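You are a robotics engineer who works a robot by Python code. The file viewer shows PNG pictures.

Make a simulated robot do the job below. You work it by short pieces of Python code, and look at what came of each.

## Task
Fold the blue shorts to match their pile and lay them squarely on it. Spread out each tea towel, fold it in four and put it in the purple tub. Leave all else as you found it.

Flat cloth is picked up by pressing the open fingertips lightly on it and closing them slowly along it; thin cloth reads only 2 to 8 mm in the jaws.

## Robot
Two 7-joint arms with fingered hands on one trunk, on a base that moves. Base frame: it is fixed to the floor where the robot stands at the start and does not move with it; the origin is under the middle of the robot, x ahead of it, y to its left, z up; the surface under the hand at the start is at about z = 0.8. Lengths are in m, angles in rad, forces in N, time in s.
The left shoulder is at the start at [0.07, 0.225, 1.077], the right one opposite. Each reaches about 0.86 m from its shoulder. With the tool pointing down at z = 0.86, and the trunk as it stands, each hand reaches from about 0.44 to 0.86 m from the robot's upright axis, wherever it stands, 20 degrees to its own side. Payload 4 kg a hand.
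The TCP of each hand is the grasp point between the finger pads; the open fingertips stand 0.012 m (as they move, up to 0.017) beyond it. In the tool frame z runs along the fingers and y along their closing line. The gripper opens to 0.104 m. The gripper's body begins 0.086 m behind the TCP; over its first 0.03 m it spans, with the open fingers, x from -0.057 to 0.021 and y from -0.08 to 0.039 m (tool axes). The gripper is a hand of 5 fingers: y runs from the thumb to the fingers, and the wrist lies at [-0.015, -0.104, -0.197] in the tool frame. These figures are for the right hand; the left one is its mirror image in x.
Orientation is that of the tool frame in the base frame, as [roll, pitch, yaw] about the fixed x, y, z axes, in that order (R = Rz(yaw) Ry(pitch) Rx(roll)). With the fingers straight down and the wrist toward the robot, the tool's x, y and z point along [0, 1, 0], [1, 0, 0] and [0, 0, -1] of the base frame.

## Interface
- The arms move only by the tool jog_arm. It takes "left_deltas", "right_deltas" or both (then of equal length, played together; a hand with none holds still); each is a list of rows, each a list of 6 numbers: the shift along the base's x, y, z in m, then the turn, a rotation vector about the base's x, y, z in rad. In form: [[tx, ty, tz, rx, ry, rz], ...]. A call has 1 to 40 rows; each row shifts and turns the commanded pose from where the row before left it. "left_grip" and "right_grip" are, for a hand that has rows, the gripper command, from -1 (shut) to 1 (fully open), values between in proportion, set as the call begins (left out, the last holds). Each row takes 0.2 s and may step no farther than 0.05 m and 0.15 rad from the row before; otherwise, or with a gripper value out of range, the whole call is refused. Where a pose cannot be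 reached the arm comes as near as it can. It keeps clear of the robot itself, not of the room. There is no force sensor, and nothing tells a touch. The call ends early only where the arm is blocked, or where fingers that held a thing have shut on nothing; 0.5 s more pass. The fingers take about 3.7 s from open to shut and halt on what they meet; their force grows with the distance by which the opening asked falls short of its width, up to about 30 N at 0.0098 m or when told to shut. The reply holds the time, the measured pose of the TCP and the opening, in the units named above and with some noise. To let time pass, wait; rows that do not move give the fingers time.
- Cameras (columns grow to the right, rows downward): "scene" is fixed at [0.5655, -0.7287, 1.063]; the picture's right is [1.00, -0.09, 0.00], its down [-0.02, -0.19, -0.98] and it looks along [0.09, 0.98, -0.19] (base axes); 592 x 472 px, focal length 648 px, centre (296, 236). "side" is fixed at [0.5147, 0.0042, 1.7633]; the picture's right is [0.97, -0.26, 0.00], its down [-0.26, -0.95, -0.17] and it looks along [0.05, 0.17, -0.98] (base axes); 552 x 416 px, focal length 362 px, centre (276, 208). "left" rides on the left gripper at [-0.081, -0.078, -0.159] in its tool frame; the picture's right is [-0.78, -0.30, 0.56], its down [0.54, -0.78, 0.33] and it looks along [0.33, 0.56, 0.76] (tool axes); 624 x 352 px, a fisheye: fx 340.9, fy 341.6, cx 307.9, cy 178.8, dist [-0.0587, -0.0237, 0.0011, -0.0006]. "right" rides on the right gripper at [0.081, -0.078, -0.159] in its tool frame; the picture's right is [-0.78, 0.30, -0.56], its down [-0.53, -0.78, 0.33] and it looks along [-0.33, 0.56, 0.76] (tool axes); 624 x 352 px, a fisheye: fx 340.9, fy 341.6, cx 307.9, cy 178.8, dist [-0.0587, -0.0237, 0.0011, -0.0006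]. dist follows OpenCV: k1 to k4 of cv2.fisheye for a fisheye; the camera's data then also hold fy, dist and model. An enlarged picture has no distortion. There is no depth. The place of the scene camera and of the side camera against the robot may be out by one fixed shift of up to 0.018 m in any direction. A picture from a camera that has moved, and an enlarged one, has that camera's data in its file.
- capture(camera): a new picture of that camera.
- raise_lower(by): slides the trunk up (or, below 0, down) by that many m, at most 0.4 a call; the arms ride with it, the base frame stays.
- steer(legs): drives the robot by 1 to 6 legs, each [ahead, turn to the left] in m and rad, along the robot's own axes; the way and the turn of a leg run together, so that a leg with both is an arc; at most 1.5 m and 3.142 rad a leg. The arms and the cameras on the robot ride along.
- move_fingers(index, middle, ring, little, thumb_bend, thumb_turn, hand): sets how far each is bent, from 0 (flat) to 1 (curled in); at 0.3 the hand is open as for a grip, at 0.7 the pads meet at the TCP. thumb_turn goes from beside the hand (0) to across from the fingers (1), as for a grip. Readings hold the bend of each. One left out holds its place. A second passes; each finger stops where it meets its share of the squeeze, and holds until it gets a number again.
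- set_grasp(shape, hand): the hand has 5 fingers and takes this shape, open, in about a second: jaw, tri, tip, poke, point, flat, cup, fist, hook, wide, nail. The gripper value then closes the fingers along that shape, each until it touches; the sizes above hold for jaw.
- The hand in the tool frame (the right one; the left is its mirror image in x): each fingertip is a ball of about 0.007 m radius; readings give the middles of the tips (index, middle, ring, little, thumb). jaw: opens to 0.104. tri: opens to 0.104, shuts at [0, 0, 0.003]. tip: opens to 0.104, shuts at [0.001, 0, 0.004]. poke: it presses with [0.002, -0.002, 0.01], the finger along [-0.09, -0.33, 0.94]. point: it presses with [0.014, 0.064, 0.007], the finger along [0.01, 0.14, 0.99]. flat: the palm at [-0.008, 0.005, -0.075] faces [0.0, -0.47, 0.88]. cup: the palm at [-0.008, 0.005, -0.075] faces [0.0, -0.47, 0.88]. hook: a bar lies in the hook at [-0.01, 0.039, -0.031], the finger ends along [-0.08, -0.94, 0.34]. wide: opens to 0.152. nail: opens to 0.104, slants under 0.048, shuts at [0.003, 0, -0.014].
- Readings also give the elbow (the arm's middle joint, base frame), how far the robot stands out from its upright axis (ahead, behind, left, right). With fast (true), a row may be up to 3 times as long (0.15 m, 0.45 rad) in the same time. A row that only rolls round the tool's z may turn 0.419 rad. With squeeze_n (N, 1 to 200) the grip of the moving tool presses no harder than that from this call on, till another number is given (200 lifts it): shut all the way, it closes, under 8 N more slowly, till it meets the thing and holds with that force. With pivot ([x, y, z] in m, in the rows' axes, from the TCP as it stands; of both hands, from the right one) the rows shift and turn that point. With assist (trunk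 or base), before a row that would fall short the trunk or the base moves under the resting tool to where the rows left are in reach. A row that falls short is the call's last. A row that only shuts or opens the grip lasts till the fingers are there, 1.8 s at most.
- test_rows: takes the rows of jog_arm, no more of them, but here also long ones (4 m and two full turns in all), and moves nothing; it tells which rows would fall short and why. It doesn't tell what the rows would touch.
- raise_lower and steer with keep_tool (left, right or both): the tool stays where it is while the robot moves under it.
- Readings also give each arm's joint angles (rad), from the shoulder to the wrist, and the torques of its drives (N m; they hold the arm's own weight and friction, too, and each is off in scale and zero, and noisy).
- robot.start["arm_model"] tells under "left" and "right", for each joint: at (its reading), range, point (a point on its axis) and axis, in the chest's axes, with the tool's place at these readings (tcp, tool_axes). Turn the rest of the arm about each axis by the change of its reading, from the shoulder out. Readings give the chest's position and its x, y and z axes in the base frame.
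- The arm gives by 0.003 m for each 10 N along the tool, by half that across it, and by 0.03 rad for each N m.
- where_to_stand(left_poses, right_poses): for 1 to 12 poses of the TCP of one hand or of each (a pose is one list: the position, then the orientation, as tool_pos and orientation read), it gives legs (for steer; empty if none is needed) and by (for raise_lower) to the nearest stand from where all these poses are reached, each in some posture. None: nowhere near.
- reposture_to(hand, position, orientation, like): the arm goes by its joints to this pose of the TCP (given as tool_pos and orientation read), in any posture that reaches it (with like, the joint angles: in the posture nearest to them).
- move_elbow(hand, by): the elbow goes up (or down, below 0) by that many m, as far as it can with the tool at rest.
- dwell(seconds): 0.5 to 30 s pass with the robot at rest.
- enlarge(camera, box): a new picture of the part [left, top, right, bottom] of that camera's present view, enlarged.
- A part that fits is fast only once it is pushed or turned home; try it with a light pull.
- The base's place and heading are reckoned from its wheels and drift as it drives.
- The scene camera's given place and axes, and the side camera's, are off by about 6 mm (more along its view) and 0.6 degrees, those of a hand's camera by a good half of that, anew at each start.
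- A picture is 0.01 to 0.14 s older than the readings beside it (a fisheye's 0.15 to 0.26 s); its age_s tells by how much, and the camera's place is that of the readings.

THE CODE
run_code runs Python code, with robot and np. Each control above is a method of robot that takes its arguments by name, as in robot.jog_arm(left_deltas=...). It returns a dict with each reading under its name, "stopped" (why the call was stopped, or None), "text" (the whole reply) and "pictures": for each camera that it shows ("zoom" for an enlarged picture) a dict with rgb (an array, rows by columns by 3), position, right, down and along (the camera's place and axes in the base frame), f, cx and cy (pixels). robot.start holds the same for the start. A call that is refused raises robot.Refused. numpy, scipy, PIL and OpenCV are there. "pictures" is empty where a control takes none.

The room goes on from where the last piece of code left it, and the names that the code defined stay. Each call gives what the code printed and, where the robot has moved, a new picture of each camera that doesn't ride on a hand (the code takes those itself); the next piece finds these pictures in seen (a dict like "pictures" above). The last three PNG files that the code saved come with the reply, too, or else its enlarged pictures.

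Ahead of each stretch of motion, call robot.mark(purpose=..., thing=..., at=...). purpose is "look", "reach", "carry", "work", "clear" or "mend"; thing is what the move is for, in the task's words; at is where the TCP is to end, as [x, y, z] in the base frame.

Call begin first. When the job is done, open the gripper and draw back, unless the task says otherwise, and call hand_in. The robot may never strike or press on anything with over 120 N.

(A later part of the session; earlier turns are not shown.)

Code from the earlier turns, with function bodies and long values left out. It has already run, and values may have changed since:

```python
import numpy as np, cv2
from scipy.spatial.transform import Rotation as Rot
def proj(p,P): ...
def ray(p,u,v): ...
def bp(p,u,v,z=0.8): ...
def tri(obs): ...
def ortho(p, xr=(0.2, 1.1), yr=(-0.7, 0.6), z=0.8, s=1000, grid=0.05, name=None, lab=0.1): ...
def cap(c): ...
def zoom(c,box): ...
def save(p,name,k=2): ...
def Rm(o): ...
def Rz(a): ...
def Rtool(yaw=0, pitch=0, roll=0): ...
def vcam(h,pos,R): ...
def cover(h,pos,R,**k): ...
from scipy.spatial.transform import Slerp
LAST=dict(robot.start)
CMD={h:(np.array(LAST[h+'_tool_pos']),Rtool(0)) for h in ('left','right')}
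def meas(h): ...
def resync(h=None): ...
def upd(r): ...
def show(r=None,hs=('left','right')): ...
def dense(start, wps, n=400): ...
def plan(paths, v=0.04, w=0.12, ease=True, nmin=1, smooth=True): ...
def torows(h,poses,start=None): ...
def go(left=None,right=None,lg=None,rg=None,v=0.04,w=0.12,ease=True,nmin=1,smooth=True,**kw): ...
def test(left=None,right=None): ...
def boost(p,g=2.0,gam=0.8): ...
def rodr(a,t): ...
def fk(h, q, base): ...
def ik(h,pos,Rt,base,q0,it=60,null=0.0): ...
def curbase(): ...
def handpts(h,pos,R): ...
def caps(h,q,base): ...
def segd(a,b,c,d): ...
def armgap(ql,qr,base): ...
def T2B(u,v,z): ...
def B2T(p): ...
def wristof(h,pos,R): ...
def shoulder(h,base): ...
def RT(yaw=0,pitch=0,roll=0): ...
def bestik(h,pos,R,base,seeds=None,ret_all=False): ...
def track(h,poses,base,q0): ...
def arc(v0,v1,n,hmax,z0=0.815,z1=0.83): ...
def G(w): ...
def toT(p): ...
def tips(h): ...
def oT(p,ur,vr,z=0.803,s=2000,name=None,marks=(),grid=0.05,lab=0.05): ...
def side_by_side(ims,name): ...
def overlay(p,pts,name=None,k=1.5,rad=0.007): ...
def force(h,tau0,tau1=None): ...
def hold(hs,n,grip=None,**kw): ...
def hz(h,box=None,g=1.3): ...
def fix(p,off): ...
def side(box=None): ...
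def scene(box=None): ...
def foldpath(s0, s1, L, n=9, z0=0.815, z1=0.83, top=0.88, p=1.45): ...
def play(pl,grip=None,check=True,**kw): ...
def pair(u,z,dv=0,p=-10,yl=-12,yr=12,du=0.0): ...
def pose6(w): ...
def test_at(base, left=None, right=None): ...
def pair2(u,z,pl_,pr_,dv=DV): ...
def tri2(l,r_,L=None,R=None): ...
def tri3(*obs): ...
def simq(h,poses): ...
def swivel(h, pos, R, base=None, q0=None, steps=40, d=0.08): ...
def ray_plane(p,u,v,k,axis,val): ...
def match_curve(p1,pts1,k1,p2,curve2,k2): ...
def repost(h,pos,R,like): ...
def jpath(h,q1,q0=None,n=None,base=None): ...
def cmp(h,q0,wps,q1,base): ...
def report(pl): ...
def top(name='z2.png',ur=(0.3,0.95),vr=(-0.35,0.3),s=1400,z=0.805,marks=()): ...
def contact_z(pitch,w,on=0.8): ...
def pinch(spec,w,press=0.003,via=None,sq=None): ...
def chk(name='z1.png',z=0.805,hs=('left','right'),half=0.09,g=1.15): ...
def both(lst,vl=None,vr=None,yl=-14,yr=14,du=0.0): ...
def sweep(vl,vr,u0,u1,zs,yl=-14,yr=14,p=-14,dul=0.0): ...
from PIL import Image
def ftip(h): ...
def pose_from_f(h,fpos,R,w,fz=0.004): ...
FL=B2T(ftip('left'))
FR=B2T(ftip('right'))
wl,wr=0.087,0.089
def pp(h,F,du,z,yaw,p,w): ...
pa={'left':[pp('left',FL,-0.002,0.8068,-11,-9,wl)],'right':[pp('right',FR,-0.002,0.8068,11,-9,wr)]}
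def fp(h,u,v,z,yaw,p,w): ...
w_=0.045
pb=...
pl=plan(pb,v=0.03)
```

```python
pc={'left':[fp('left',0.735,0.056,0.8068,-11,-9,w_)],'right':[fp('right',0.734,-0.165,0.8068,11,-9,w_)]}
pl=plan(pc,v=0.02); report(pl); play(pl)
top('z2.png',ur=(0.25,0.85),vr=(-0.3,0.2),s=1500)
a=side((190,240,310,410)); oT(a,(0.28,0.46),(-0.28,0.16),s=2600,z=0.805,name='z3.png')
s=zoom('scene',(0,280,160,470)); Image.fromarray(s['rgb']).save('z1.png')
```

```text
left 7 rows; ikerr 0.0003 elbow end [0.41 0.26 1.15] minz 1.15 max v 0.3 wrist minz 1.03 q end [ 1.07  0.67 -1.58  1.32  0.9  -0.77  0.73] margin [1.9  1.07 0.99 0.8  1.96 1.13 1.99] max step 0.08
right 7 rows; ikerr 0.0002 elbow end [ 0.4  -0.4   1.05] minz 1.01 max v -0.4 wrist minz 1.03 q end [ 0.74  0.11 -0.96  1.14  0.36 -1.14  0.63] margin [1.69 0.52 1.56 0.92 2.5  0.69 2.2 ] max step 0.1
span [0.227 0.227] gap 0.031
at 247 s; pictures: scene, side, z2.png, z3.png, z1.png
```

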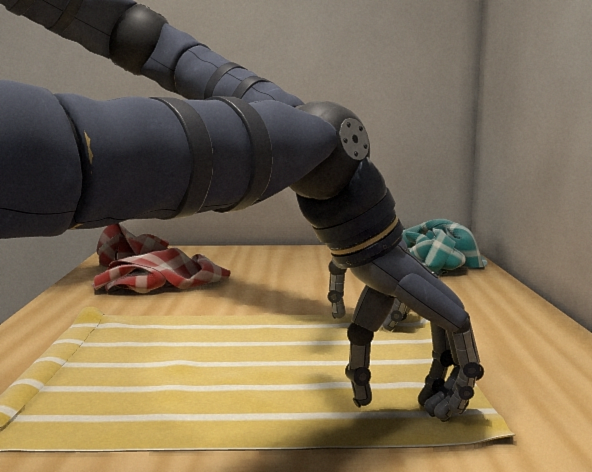

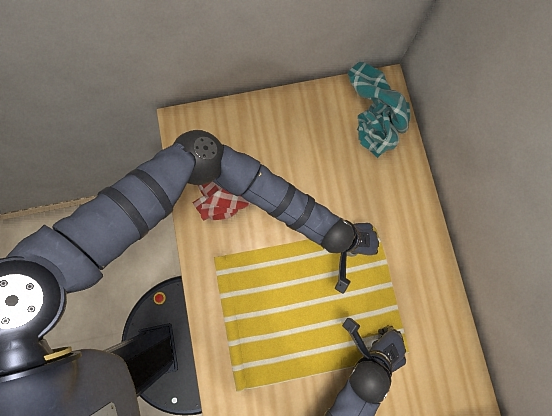

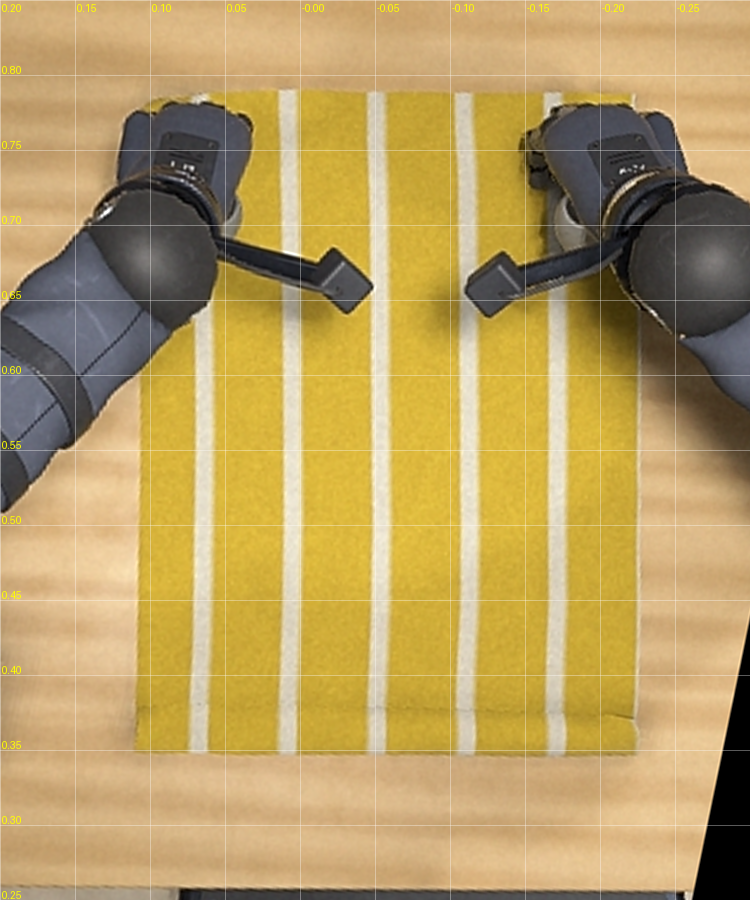

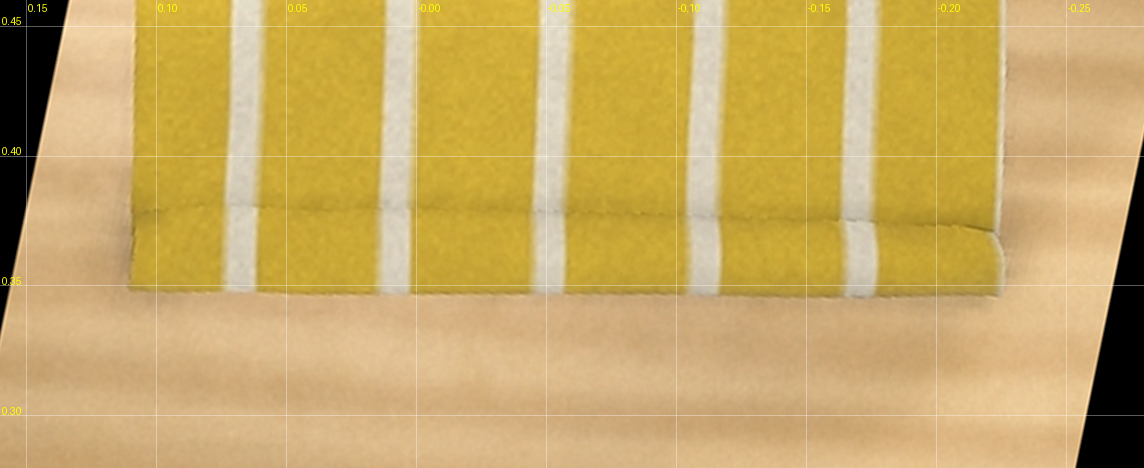

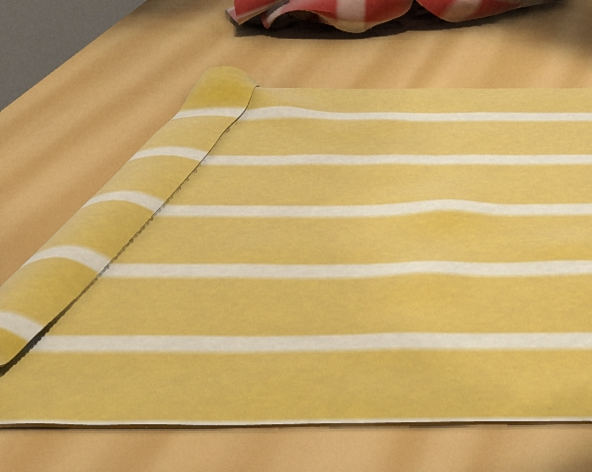

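```python
def sp(h,u,v,yaw,w,z=0.8058,dz=0.0018): return fp(h,u,v,z,yaw,-np.degrees(np.arcsin(dz/(w+0.014))),w)
w0=0.03; UL,UR,VL2,VR2=0.420,0.415,0.046,-0.162
pd_={'left':[fp('left',0.728,0.056,0.832,-11,-9,w_),fp('left',0.58,0.05,0.845,-11,-6,w0),sp('left',UL+0.004,VL2,-11,w0,z=0.835),sp('left',UL,VL2,-11,w0)],
     'right':[fp('right',0.727,-0.165,0.832,11,-9,w_),fp('right',0.58,-0.164,0.845,11,-6,w0),sp('right',UR+0.004,VR2,11,w0,z=0.835),sp('right',UR,VR2,11,w0)]}
pl=plan(pd_,v=0.028); report(pl)
robot.mark(purpose='mend',thing='yellow tea towel',at=[float(x) for x in pd_['left'][-1][0]])
play(pl,{'left':G(w0),'right':G(w0)}); show()
for h in ('left','right'): print(h, np.round([B2T(t) for t in tips(h)],4).tolist())
i0=[hz('left',(200,130,420,350),1.2),hz('right',(204,130,424,350),1.2)]; side_by_side(i0,'z1.png')
```

```text
left 14 rows; ikerr 0.0003 elbow end [0.26 0.36 1.15] minz 1.15 max v 0.36 wrist minz 1.01 q end [ 0.57  1.12 -1.71  2.29 -0.18 -1.08  1.54] margin [1.72 1.1  0.86 0.15 1.96 0.9  1.46] max step 0.13
right 14 rows; ikerr 0.0 elbow end [ 0.23 -0.5   0.98] minz 0.98 max v -0.4 wrist minz 1.01 q end [ 0.15  0.42 -1.28  2.11 -0.28 -1.48  1.13] margin [1.3  0.52 1.28 0.34 2.5  0.44 1.87] max step 0.14
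span [0.211 0.227] gap 0.023
t 249.9 stopped: None base [0.0964, -0.1605, -0.067] chest z 1.2853
  left [0.4012 0.0238 0.8128] err [0.9 0.6 2.1] 0.4deg w 0.0306 q [0.581, 1.119, -1.726, 2.29, -0.192, -1.073, 1.559] elb [0.286, 0.342, 1.148]
  right [ 0.3832 -0.1861  0.8134] err [0.8 1.2 2.7] 0.5deg w 0.0304 q [0.162, 0.417, -1.3, 2.108, -0.29, -1.487, 1.143] elb [0.2, -0.509, 0.981]
left [[0.4181, 0.0384, 0.8078], [0.4215, 0.0548, 0.8082], [0.4262, 0.0712, 0.8097], [0.4324, 0.0862, 0.8243], [0.3769, 0.0531, 0.8105]]
right [[0.4135, -0.1526, 0.8091], [0.4165, -0.1692, 0.8088], [0.4216, -0.1842, 0.8124], [0.4271, -0.2002, 0.8237], [0.3716, -0.167, 0.8114]]
at 250 s; pictures: scene, side, z1.png
```

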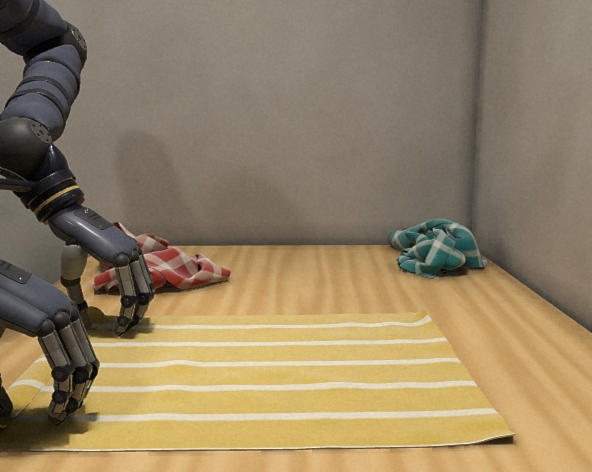

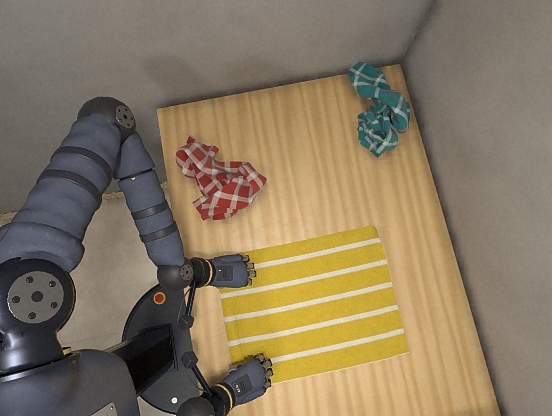

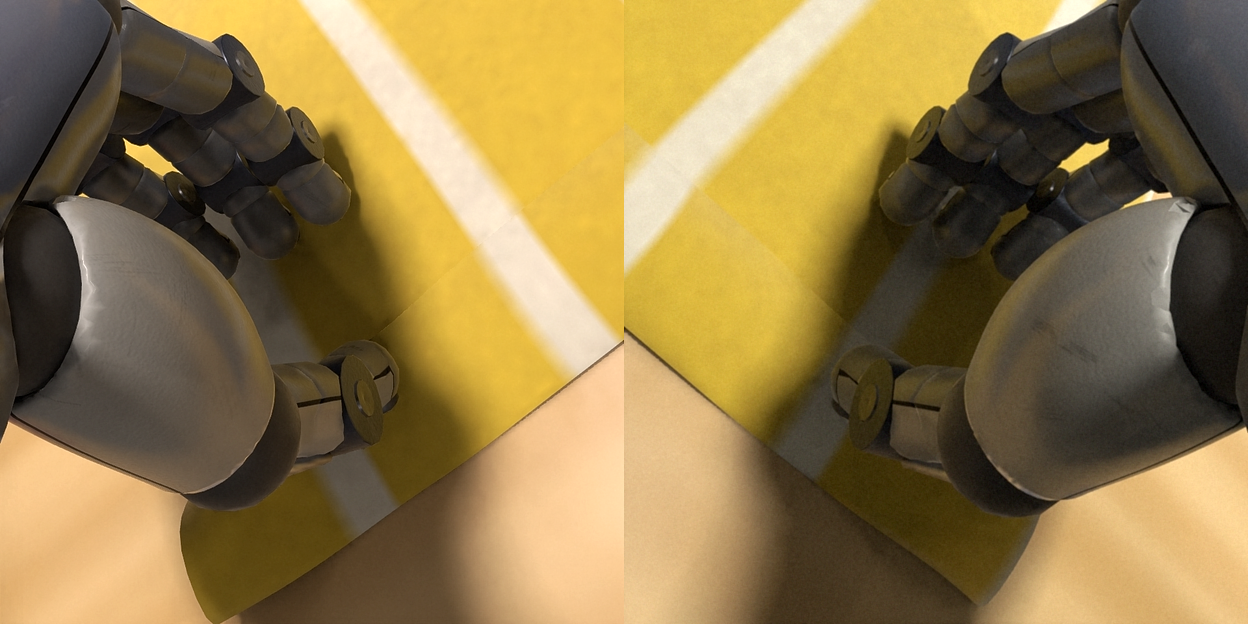

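```python
def spread_to(wa,wb,dz=0.0018):
    n=max(2,int(round((wb-wa)/0.028/0.2)))
    ws=np.linspace(wa,wb,n+1)[1:]
    pl={'left':[sp('left',UL,VL2,-11,w,dz=dz) for w in ws],'right':[sp('right',UR,VR2,11,w,dz=dz) for w in ws]}
    play(pl,{'left':G(wb),'right':G(wb)})
    for h in ('left','right'): print(h, np.round([B2T(t) for t in tips(h)],4).tolist())
spread_to(0.03,0.055); show()
i1=[hz('left',(200,130,420,350),1.2),hz('right',(204,130,424,350),1.2)]; side_by_side(i1,'z1.png')
top('z2.png',ur=(0.25,0.85),vr=(-0.3,0.2),s=1500)
```

```text
left [[0.4231, 0.0377, 0.8087], [0.4285, 0.0537, 0.8086], [0.4275, 0.0713, 0.8117], [0.4334, 0.0861, 0.8247], [0.3529, 0.0579, 0.8098]]
right [[0.4154, -0.1516, 0.809], [0.4222, -0.1676, 0.8089], [0.4218, -0.1842, 0.812], [0.427, -0.1989, 0.8253], [0.347, -0.1716, 0.811]]
t 251.3 stopped: None base [0.0965, -0.1605, -0.067] chest z 1.2851
  left [0.3903 0.027  0.8128] err [2.2 0.6 2.1] 0.8deg w 0.0592 q [0.539, 1.138, -1.735, 2.306, -0.272, -1.079, 1.592] elb [0.277, 0.345, 1.149]
  right [ 0.3716 -0.1869  0.8137] err [1.7 2.  3. ] 0.6deg w 0.058 q [0.134, 0.433, -1.321, 2.129, -0.34, -1.482, 1.161] elb [0.19, -0.513, 0.981]
at 252 s; pictures: scene, side, z1.png, z2.png
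```

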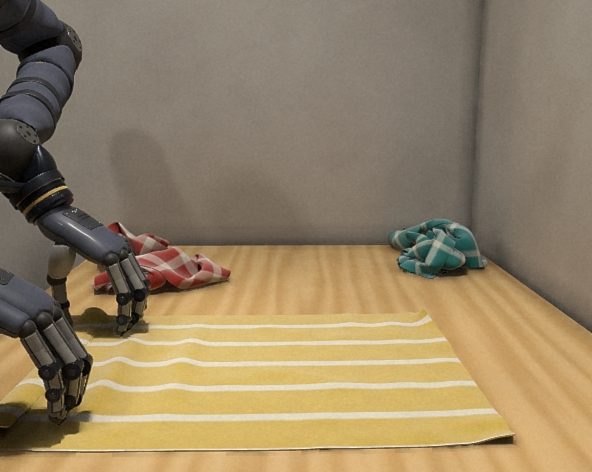

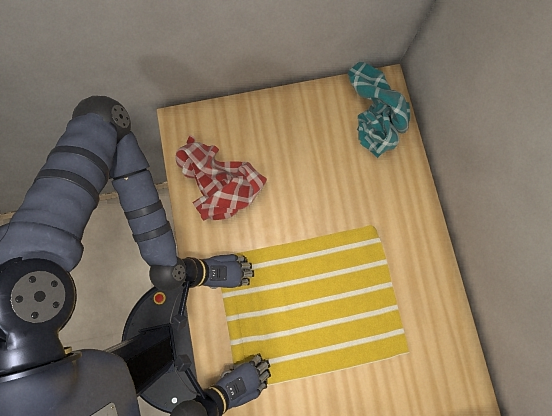

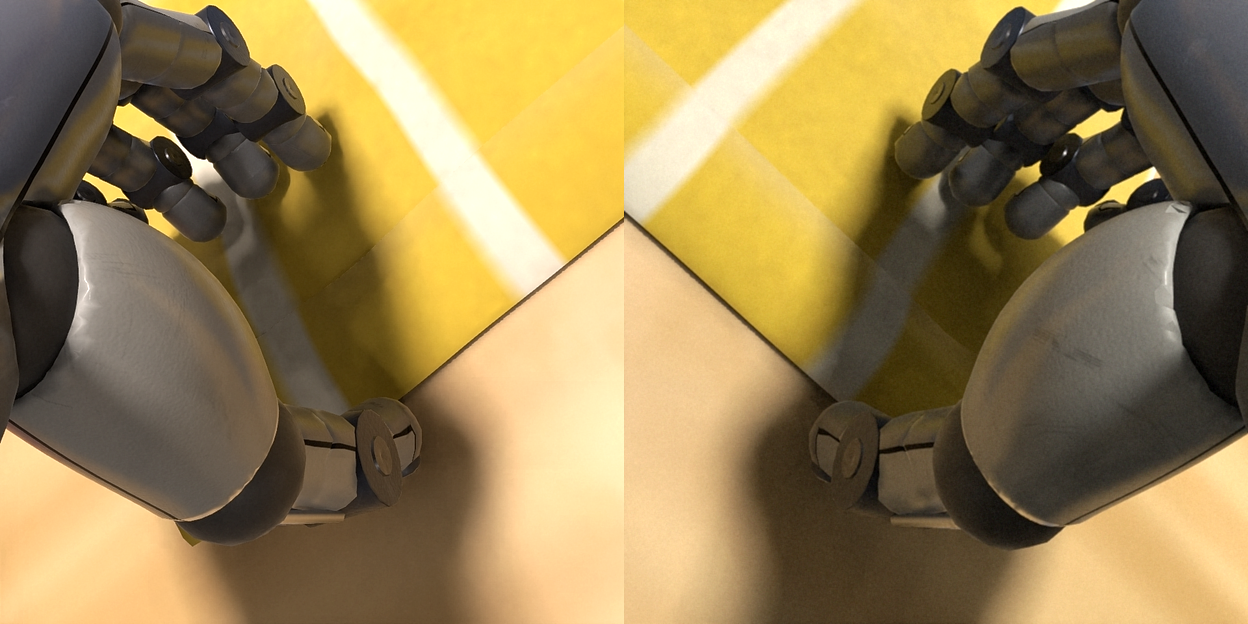

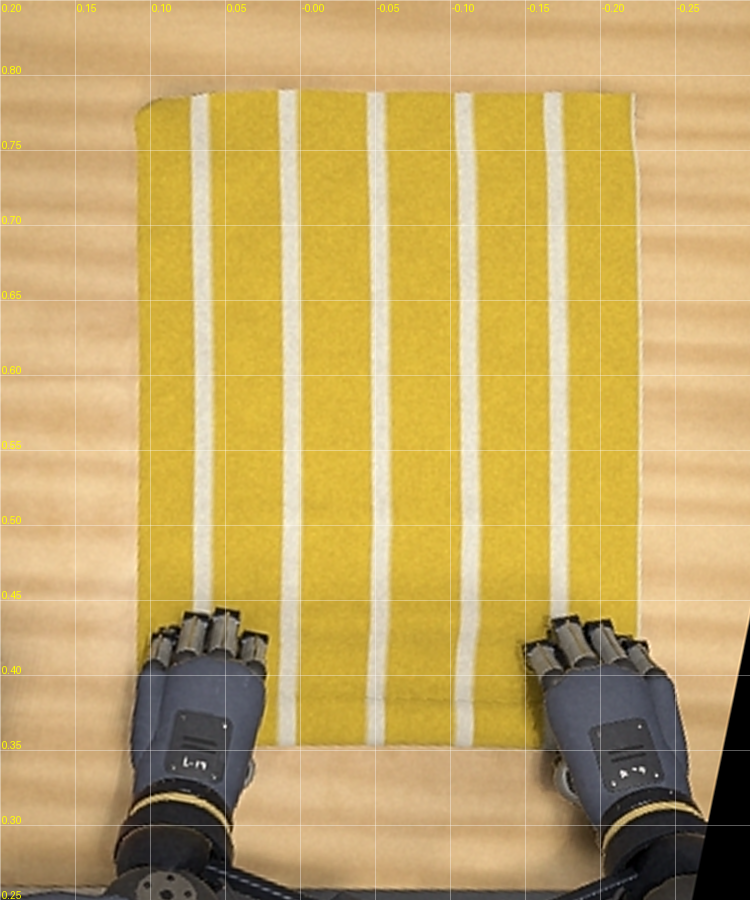

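```python
UL,UR=0.422,0.417
wL,wR=0.047,0.045
pa={'left':[fp('left',UL,VL2,0.8068,-11,-9,0.05),sp('left',UL,VL2,-11,wL,z=0.8048,dz=0.0008)],'right':[fp('right',UR,VR2,0.8068,11,-9,0.049),sp('right',UR,VR2,11,wR,z=0.8048,dz=0.0006)]}
pl={h:[pa[h][0],pa[h][0],((pa[h][0][0]+pa[h][1][0])/2,Slerp([0,1],Rot.from_matrix([pa[h][0][1],pa[h][1][1]]))(0.5).as_matrix()),pa[h][1]] for h in pa}
play(pl,{'left':G(wL),'right':G(wR)})
for h in ('left','right'): print(h, np.round([B2T(t) for t in tips(h)],4).tolist())
i0=[hz('left',(200,130,420,350),1.2),hz('right',(204,130,424,350),1.2)]; side_by_side(i0,'z1.png')
def close_to(wa,wb,dz=(0.0008,0.0006),z=0.8048):
    n=max(2,int(round(abs(wb[0]-wa[0])/0.028/0.2)))
    pl={'left':[sp('left',UL,VL2,-11,w,z=z,dz=dz[0]) for w in np.linspace(wa[0],wb[0],n+1)[1:]],'right':[sp('right',UR,VR2,11,w,z=z,dz=dz[1]) for w in np.linspace(wa[1],wb[1],n+1)[1:]]}
    play(pl,{'left':G(wb[0]),'right':G(wb[1])})
    for h in ('left','right'): print(h, np.round([B2T(t) for t in tips(h)],4).tolist())
close_to((wL,wR),(0.03,0.028)); show()
i1=[hz('left',(200,130,420,350),1.2),hz('right',(204,130,424,350),1.2)]; side_by_side(i1,'z2.png')
s=zoom('scene',(0,270,220,470)); Image.fromarray(s['rgb']).save('z3.png')
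```

```text
left [[0.4205, 0.0383, 0.8079], [0.4235, 0.0544, 0.8077], [0.428, 0.0715, 0.8126], [0.4329, 0.0853, 0.8241], [0.36, 0.0565, 0.8092]]
right [[0.414, -0.1523, 0.8088], [0.419, -0.1688, 0.8085], [0.4221, -0.185, 0.8122], [0.4264, -0.1991, 0.8251], [0.3571, -0.1702, 0.81]]
left [[0.414, 0.0404, 0.8086], [0.4197, 0.0566, 0.8091], [0.4235, 0.073, 0.8104], [0.4284, 0.0871, 0.8223], [0.3913, 0.0499, 0.811]]
right [[0.4073, -0.1537, 0.8092], [0.4165, -0.1694, 0.8087], [0.4166, -0.1853, 0.8091], [0.4228, -0.1996, 0.8224], [0.3906, -0.1617, 0.8127]]
t 254.6 stopped: None base [0.0964, -0.1605, -0.067] chest z 1.2847
  left [0.4034 0.0242 0.8108] err [1.3 1.1 1.6] 0.5deg w 0.0268 q [0.55, 1.122, -1.707, 2.283, -0.236, -1.063, 1.569] elb [0.281, 0.342, 1.146]
  right [ 0.3858 -0.1861  0.8107] err [0.6 1.2 1.6] 0.3deg w 0.026 q [0.161, 0.426, -1.311, 2.101, -0.318, -1.463, 1.159] elb [0.199, -0.511, 0.981]
at 255 s; pictures: scene, side, z1.png, z2.png, z3.png
```

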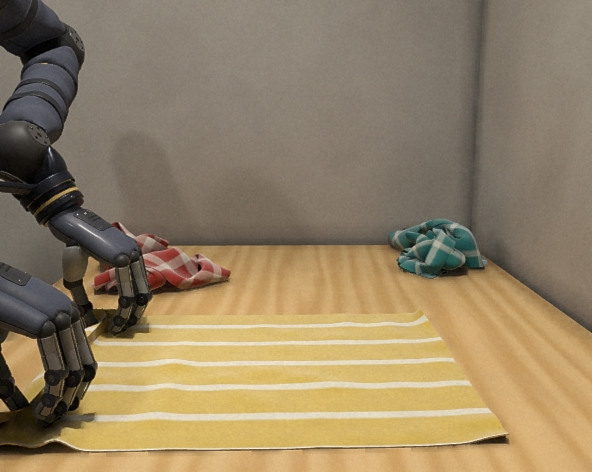

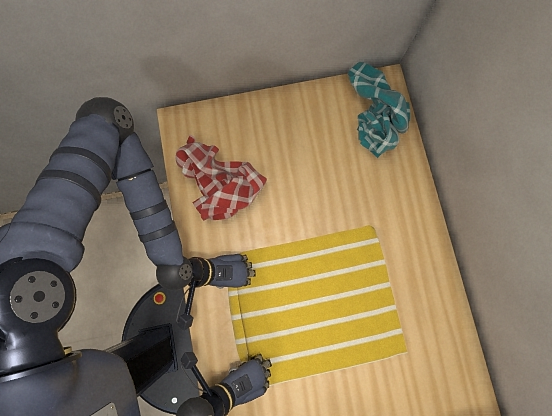

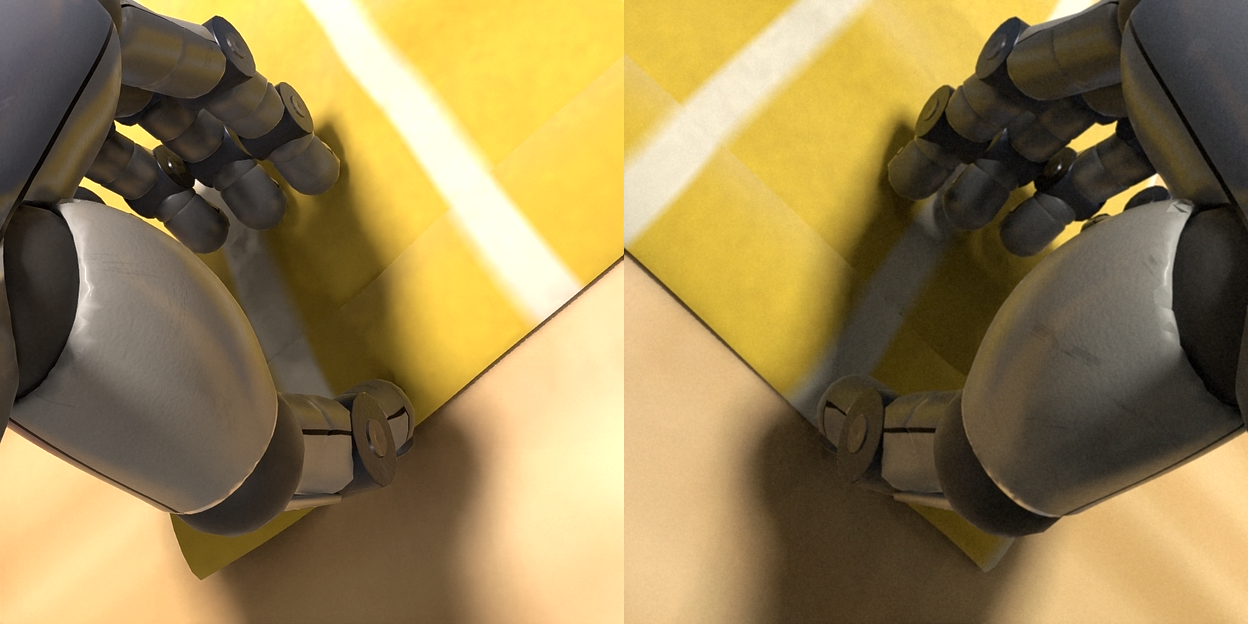

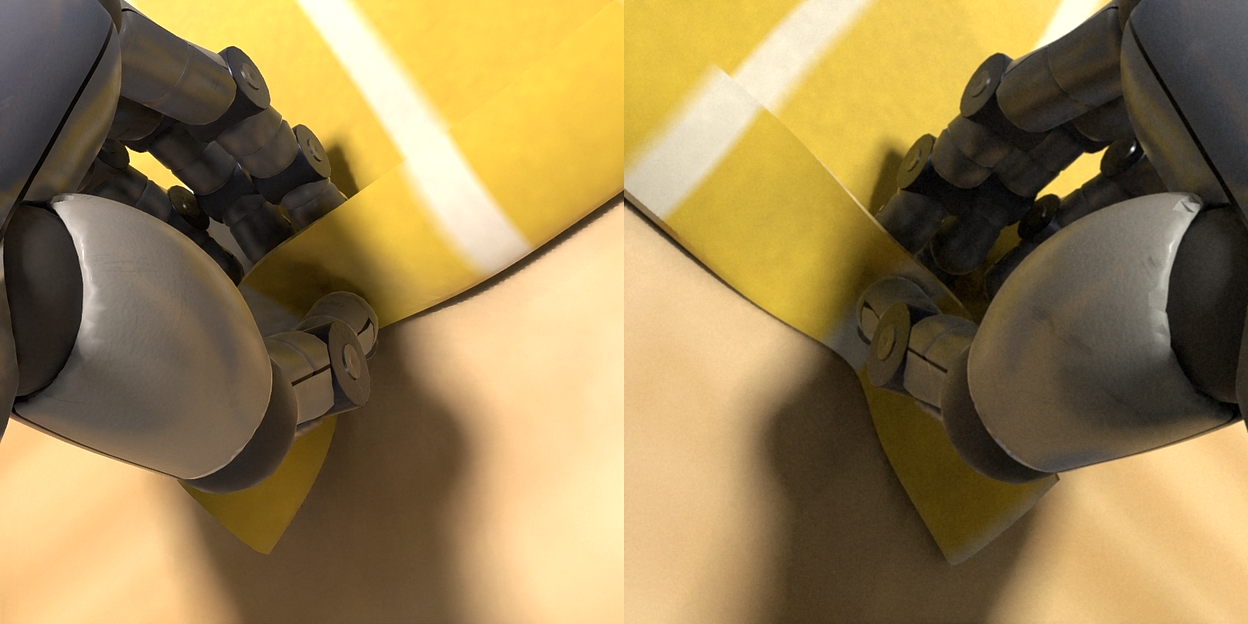

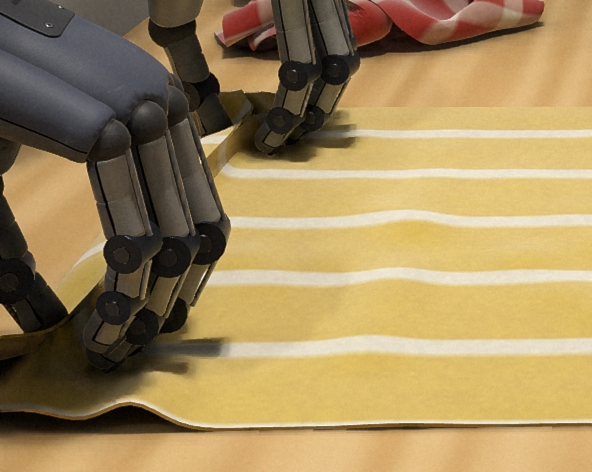

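```python
close_to((0.03,0.028),(0.052,0.05),dz=(0.0005,0.0003),z=0.8054); show()
i1=[hz('left',(200,130,420,350),1.2),hz('right',(204,130,424,350),1.2)]; side_by_side(i1,'z2.png')
s=zoom('scene',(0,270,220,470)); Image.fromarray(s['rgb']).save('z3.png')
a=side((190,240,310,410)); oT(a,(0.28,0.46),(-0.28,0.16),s=2600,z=0.805,name='z1.png')
```

```text
left [[0.424, 0.0371, 0.8081], [0.4276, 0.0547, 0.8089], [0.4287, 0.0711, 0.8108], [0.4326, 0.0864, 0.8233], [0.3558, 0.0569, 0.8086]]
right [[0.42, -0.1517, 0.8088], [0.4223, -0.168, 0.8096], [0.4235, -0.1841, 0.8126], [0.4278, -0.2005, 0.8245], [0.3507, -0.1713, 0.8098]]
t 256.7 stopped: None base [0.0964, -0.1605, -0.067] chest z 1.285
  left [0.3918 0.0269 0.8119] err [0.3 1.  2.3] 0.4deg w 0.0572 q [0.52, 1.138, -1.714, 2.299, -0.286, -1.072, 1.588] elb [0.275, 0.345, 1.148]
  right [ 0.3746 -0.1875  0.8126] err [0.3 1.3 3.1] 0.2deg w 0.0552 q [0.138, 0.438, -1.325, 2.124, -0.351, -1.466, 1.169] elb [0.191, -0.515, 0.981]
at 257 s; pictures: scene, side, z2.png, z3.png, z1.png
```

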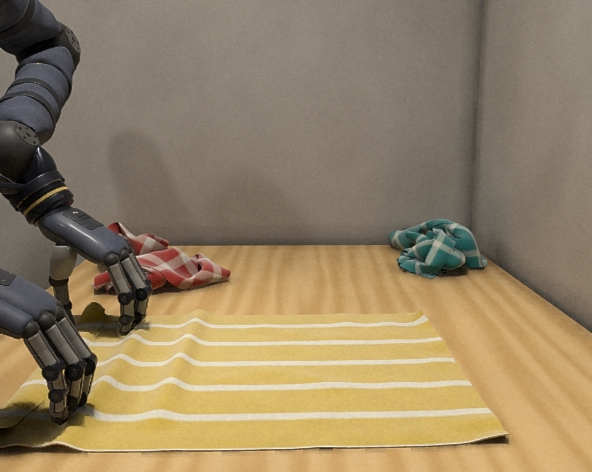

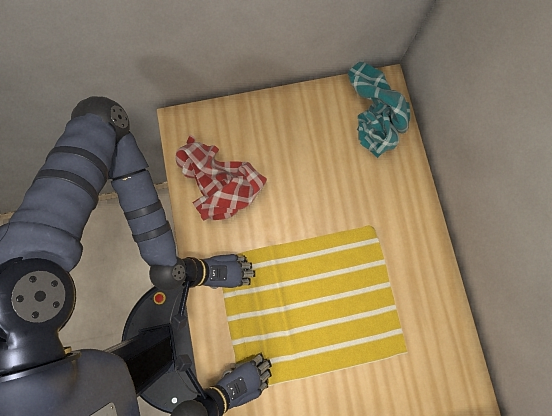

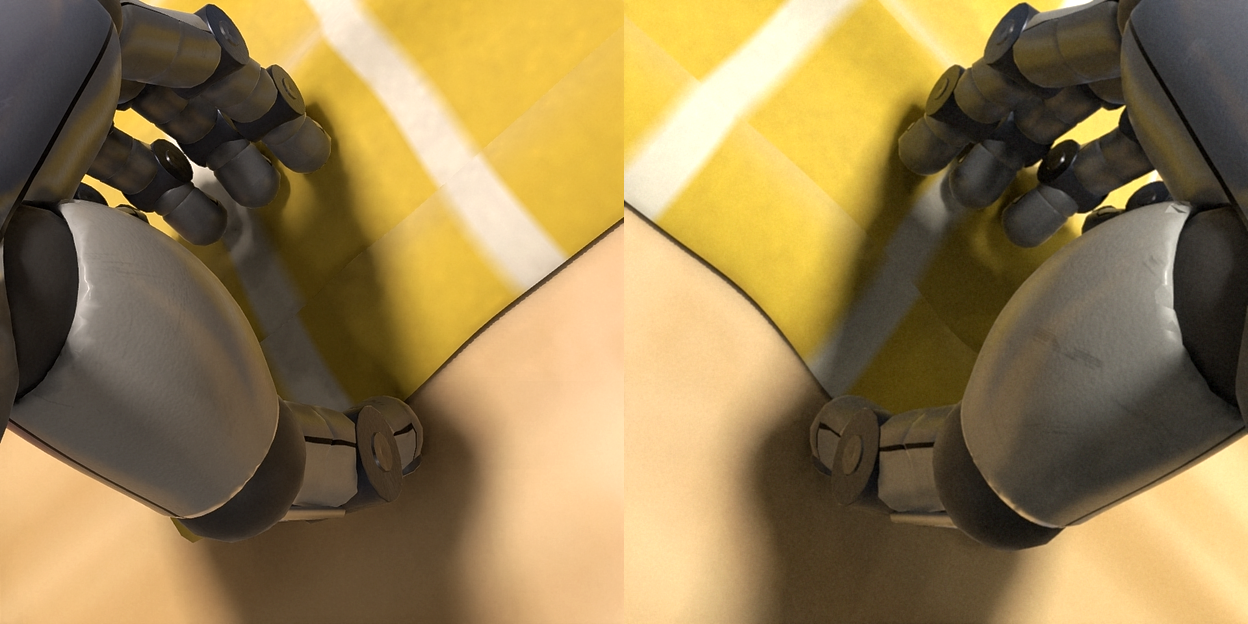

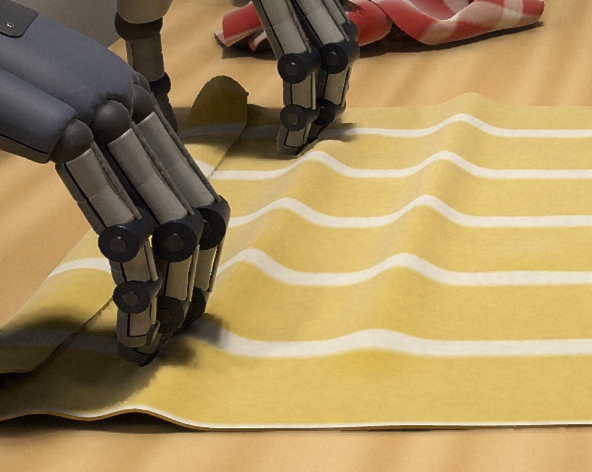

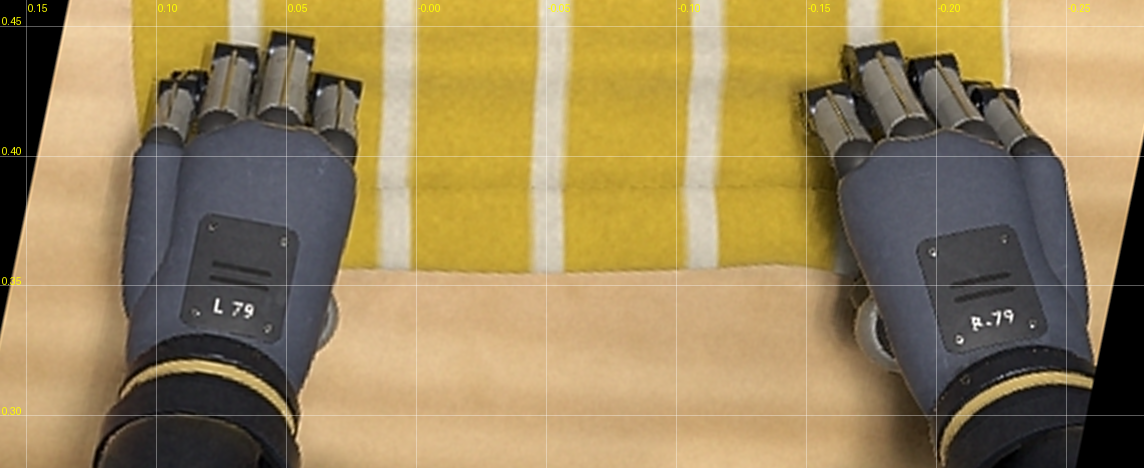

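```python
a=side((330,205,440,375)); oT(a,(0.70,0.84),(-0.27,0.15),s=2800,z=0.803,name='z1.png')
VL,VR=0.087,-0.200
for yl,yr in ((0,0),(-8,8),(-14,14)):
    cl=B2T(CMD['left'][0]); cr=B2T(CMD['right'][0])
    ap={'left':[(T2B(cl[0]+0.003,cl[1],0.84),RT(-11,-3)),(T2B(0.60,0.07,0.865),RT(yl,-7)),(T2B(0.765,VL,0.85),RT(yl,-9))],'right':[(T2B(cr[0]+0.003,cr[1],0.84),RT(11,-3)),(T2B(0.60,-0.185,0.865),RT(yr,-7)),(T2B(0.765,VR,0.85),RT(yr,-9))]}
    rest=both([(0.768,0.815,-9),(0.775,0.90,-5),(0.79,1.10,12),(0.83,1.32,30),(0.78,1.245,25),(0.60,1.05,18),(0.45,0.89,8),(0.385,0.84,2),(0.46,0.96,0),(0.58,1.02,-3),(0.70,0.95,-8),(0.77,0.83,-15)],yl=yl,yr=yr)
    print(yl); report(plan({h:ap[h]+rest[h] for h in ap}))
```

```text
0
left 56 rows; ikerr 0.0136 elbow end [0.46 0.2  1.19] minz 1.15 max v 0.38 wrist minz 1.03 q end [ 1.25  0.48 -1.79  0.89  1.34 -0.77  0.59] margin [1.3  0.88 0.63 0.   1.53 0.8  1.22] max step 0.29
right 56 rows; ikerr 0.0002 elbow end [ 0.45 -0.35  1.1 ] minz 0.98 max v -0.35 wrist minz 1.03 q end [ 0.92 -0.05 -0.79  0.67  0.38 -1.13  0.55] margin [1.31 0.36 1.2  0.13 2.44 0.01 1.66] max step 0.26
span [0.215 0.287] gap 0.022
-8
left 56 rows; ikerr 0.0089 elbow end [0.46 0.21 1.18] minz 1.16 max v 0.39 wrist minz 1.03 q end [ 1.21  0.49 -1.68  0.87  1.35 -0.79  0.37] margin [1.29 0.89 0.76 0.   1.51 0.9  1.3 ] max step 0.24
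right 56 rows; ikerr 0.0002 elbow end [ 0.45 -0.36  1.1 ] minz 0.98 max v -0.36 wrist minz 1.03 q end [ 0.93 -0.03 -0.81  0.67  0.47 -1.09  0.4 ] margin [1.31 0.37 1.23 0.11 2.39 0.1  1.78] max step 0.26
span [0.215 0.287] gap 0.028
-14
left 56 rows; ikerr 0.0041 elbow end [0.45 0.21 1.17] minz 1.16 max v 0.39 wrist minz 1.03 q end [ 1.17  0.48 -1.59  0.85  1.35 -0.81  0.19] margin [1.27 0.89 0.76 0.   1.51 0.9  1.37] max step 0.24
right 56 rows; ikerr 0.0002 elbow end [ 0.45 -0.36  1.1 ] minz 0.98 max v -0.36 wrist minz 1.03 q end [ 0.94 -0.02 -0.83  0.65  0.54 -1.07  0.27] margin [1.3  0.38 1.26 0.1  2.33 0.16 1.87] max step 0.26
span [0.215 0.287] gap 0.028
at 257 s; pictures: z1.png
```

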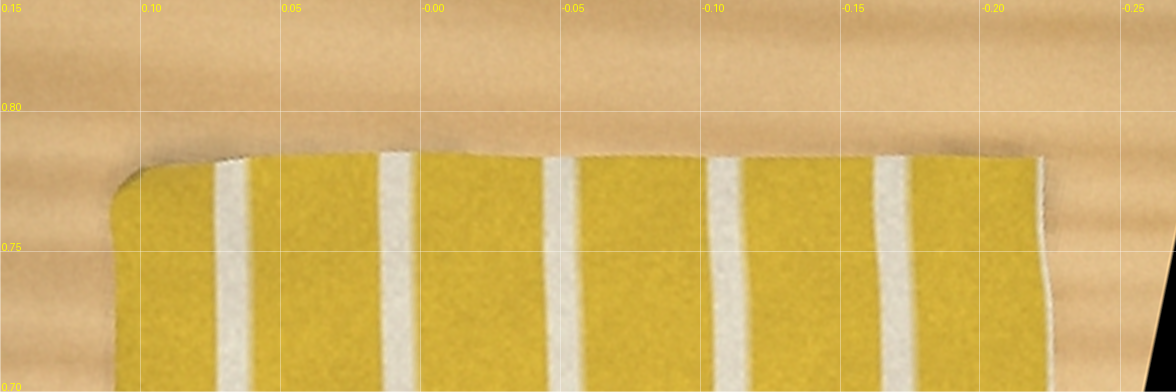

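```python
yl,yr=-12,12
ap={'left':[(T2B(cl[0]+0.002,cl[1],0.838),RT(-11,-3)),(T2B(0.60,0.07,0.862),RT(yl,-7)),(T2B(0.763,VL,0.848),RT(yl,-9))],'right':[(T2B(cr[0]+0.002,cr[1],0.838),RT(11,-3)),(T2B(0.60,-0.185,0.862),RT(yr,-7)),(T2B(0.765,VR,0.848),RT(yr,-9))]}
pl=plan(ap,v=0.035); report(pl)
robot.mark(purpose='reach',thing='yellow tea towel',at=[float(x) for x in T2B(0.766,VL,0.815)])
play(pl,{'left':G(0.045),'right':G(0.045)}); show()
chk('z1.png',half=0.07)
a=side((190,240,330,410)); oT(a,(0.28,0.52),(-0.28,0.16),s=2400,z=0.805,name='z2.png')
s=zoom('scene',(0,270,220,470)); Image.fromarray(s['rgb']).save('z3.png')
```

```text
left 13 rows; ikerr 0.0 elbow end [0.43 0.24 1.17] minz 1.16 max v 0.37 wrist minz 1.03 q end [ 1.15  0.61 -1.56  1.09  1.16 -0.76  0.43] margin [1.71 1.01 0.86 0.14 1.71 0.91 1.46] max step 0.19
right 13 rows; ikerr 0.0 elbow end [ 0.44 -0.4   1.08] minz 0.98 max v -0.4 wrist minz 1.03 q end [ 0.88  0.1  -0.91  0.94  0.49 -1.09  0.46] margin [1.31 0.5  1.26 0.32 2.37 0.42 1.87] max step 0.2
span [0.215 0.287] gap 0.028
t 260.8 stopped: None base [0.0964, -0.1605, -0.067] chest z 1.2849
  left [0.767  0.0413 0.8478] err [ 0.1  1.  -0.2] 0.5deg w 0.0448 q [1.145, 0.618, -1.545, 1.096, 1.155, -0.754, 0.419] elb [0.447, 0.218, 1.17]
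  right [ 0.752  -0.2444  0.8489] err [0.6 1.9 0.9] 0.1deg w 0.0442 q [0.878, 0.096, -0.906, 0.946, 0.487, -1.098, 0.463] elb [0.412, -0.422, 1.084]
at 261 s; pictures: scene, side, z1.png, z2.png, z3.png
```

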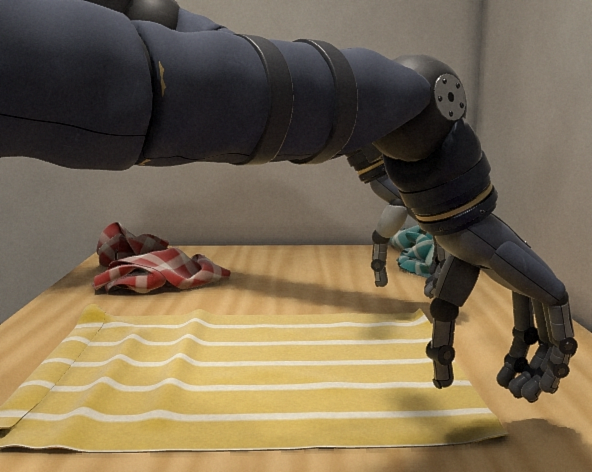

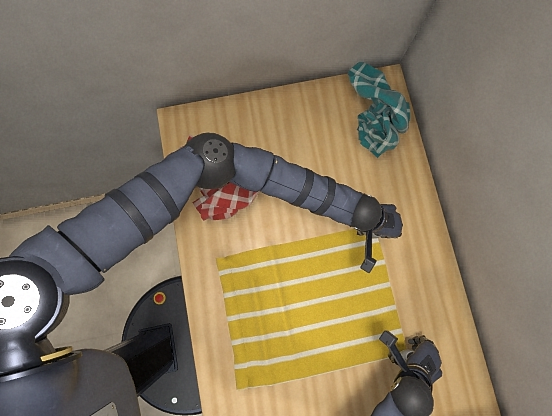

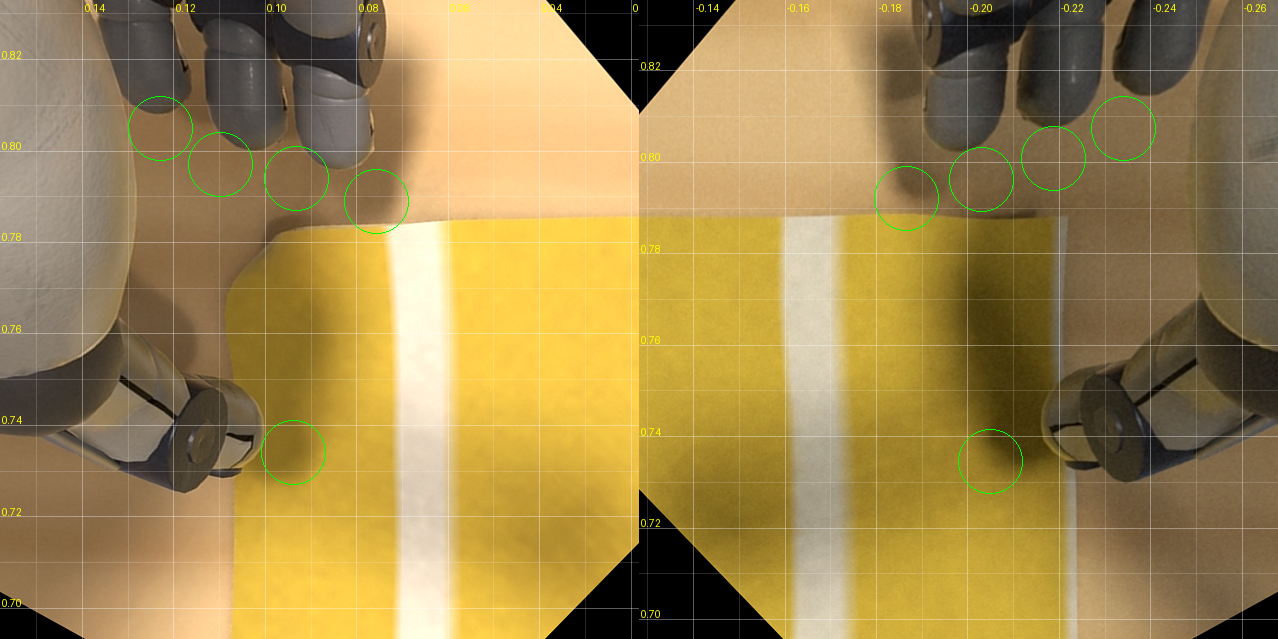

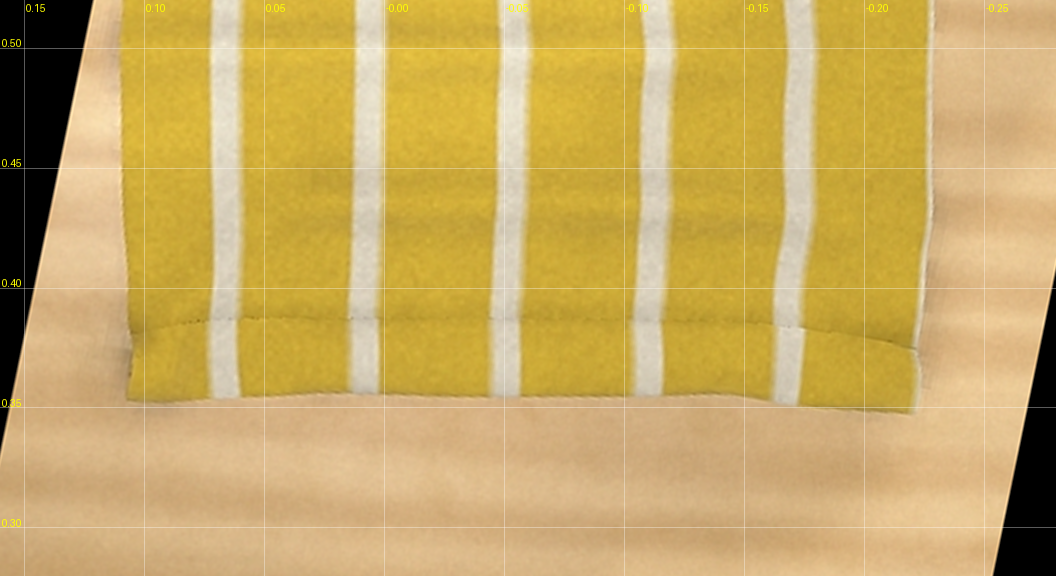

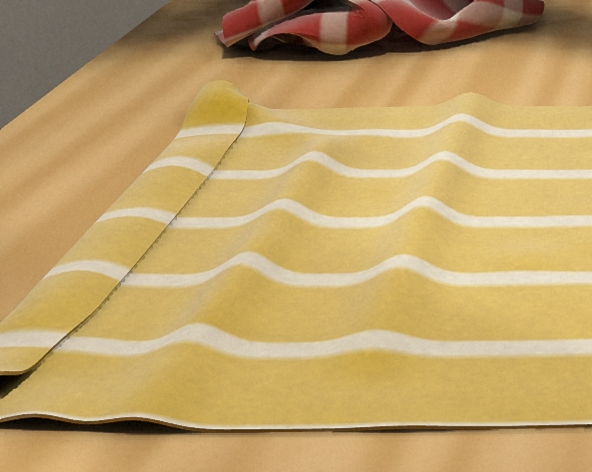

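```python
VL,VR=0.083,-0.198
pinch({'left':(0.768,VL,yl,-9,0),'right':(0.771,VR,yr,-9,0)},0.045)
show()
side_by_side([hz('left'),hz('right')],'z1.png')
s=zoom('scene',(380,280,560,460)); Image.fromarray(s['rgb']).save('z2.png')
```

```text
open [0.0446, 0.0444]
left give 0.7 2.9 thumb y -0.0041 index y 0.0079 middle y 0.0003
right give 2.2 2.7 thumb y -0.0015 index y 0.0054 middle y 0.0007
t 268.4 stopped: None base [0.0964, -0.1605, -0.067] chest z 1.2849
  left [0.7722 0.0369 0.8142] err [0.6 0.9 2.9] 0.6deg w 0.0 q [1.108, 0.541, -1.569, 0.953, 1.196, -0.677, 0.361] elb [0.453, 0.195, 1.154]
  right [ 0.7569 -0.2426  0.814 ] err [-0.6  2.1  2.7] 0.4deg w 0.0 q [0.876, 0.035, -0.909, 0.773, 0.482, -0.972, 0.422] elb [0.414, -0.402, 1.083]
at 270 s; pictures: scene, side, z1.png, z2.png
```

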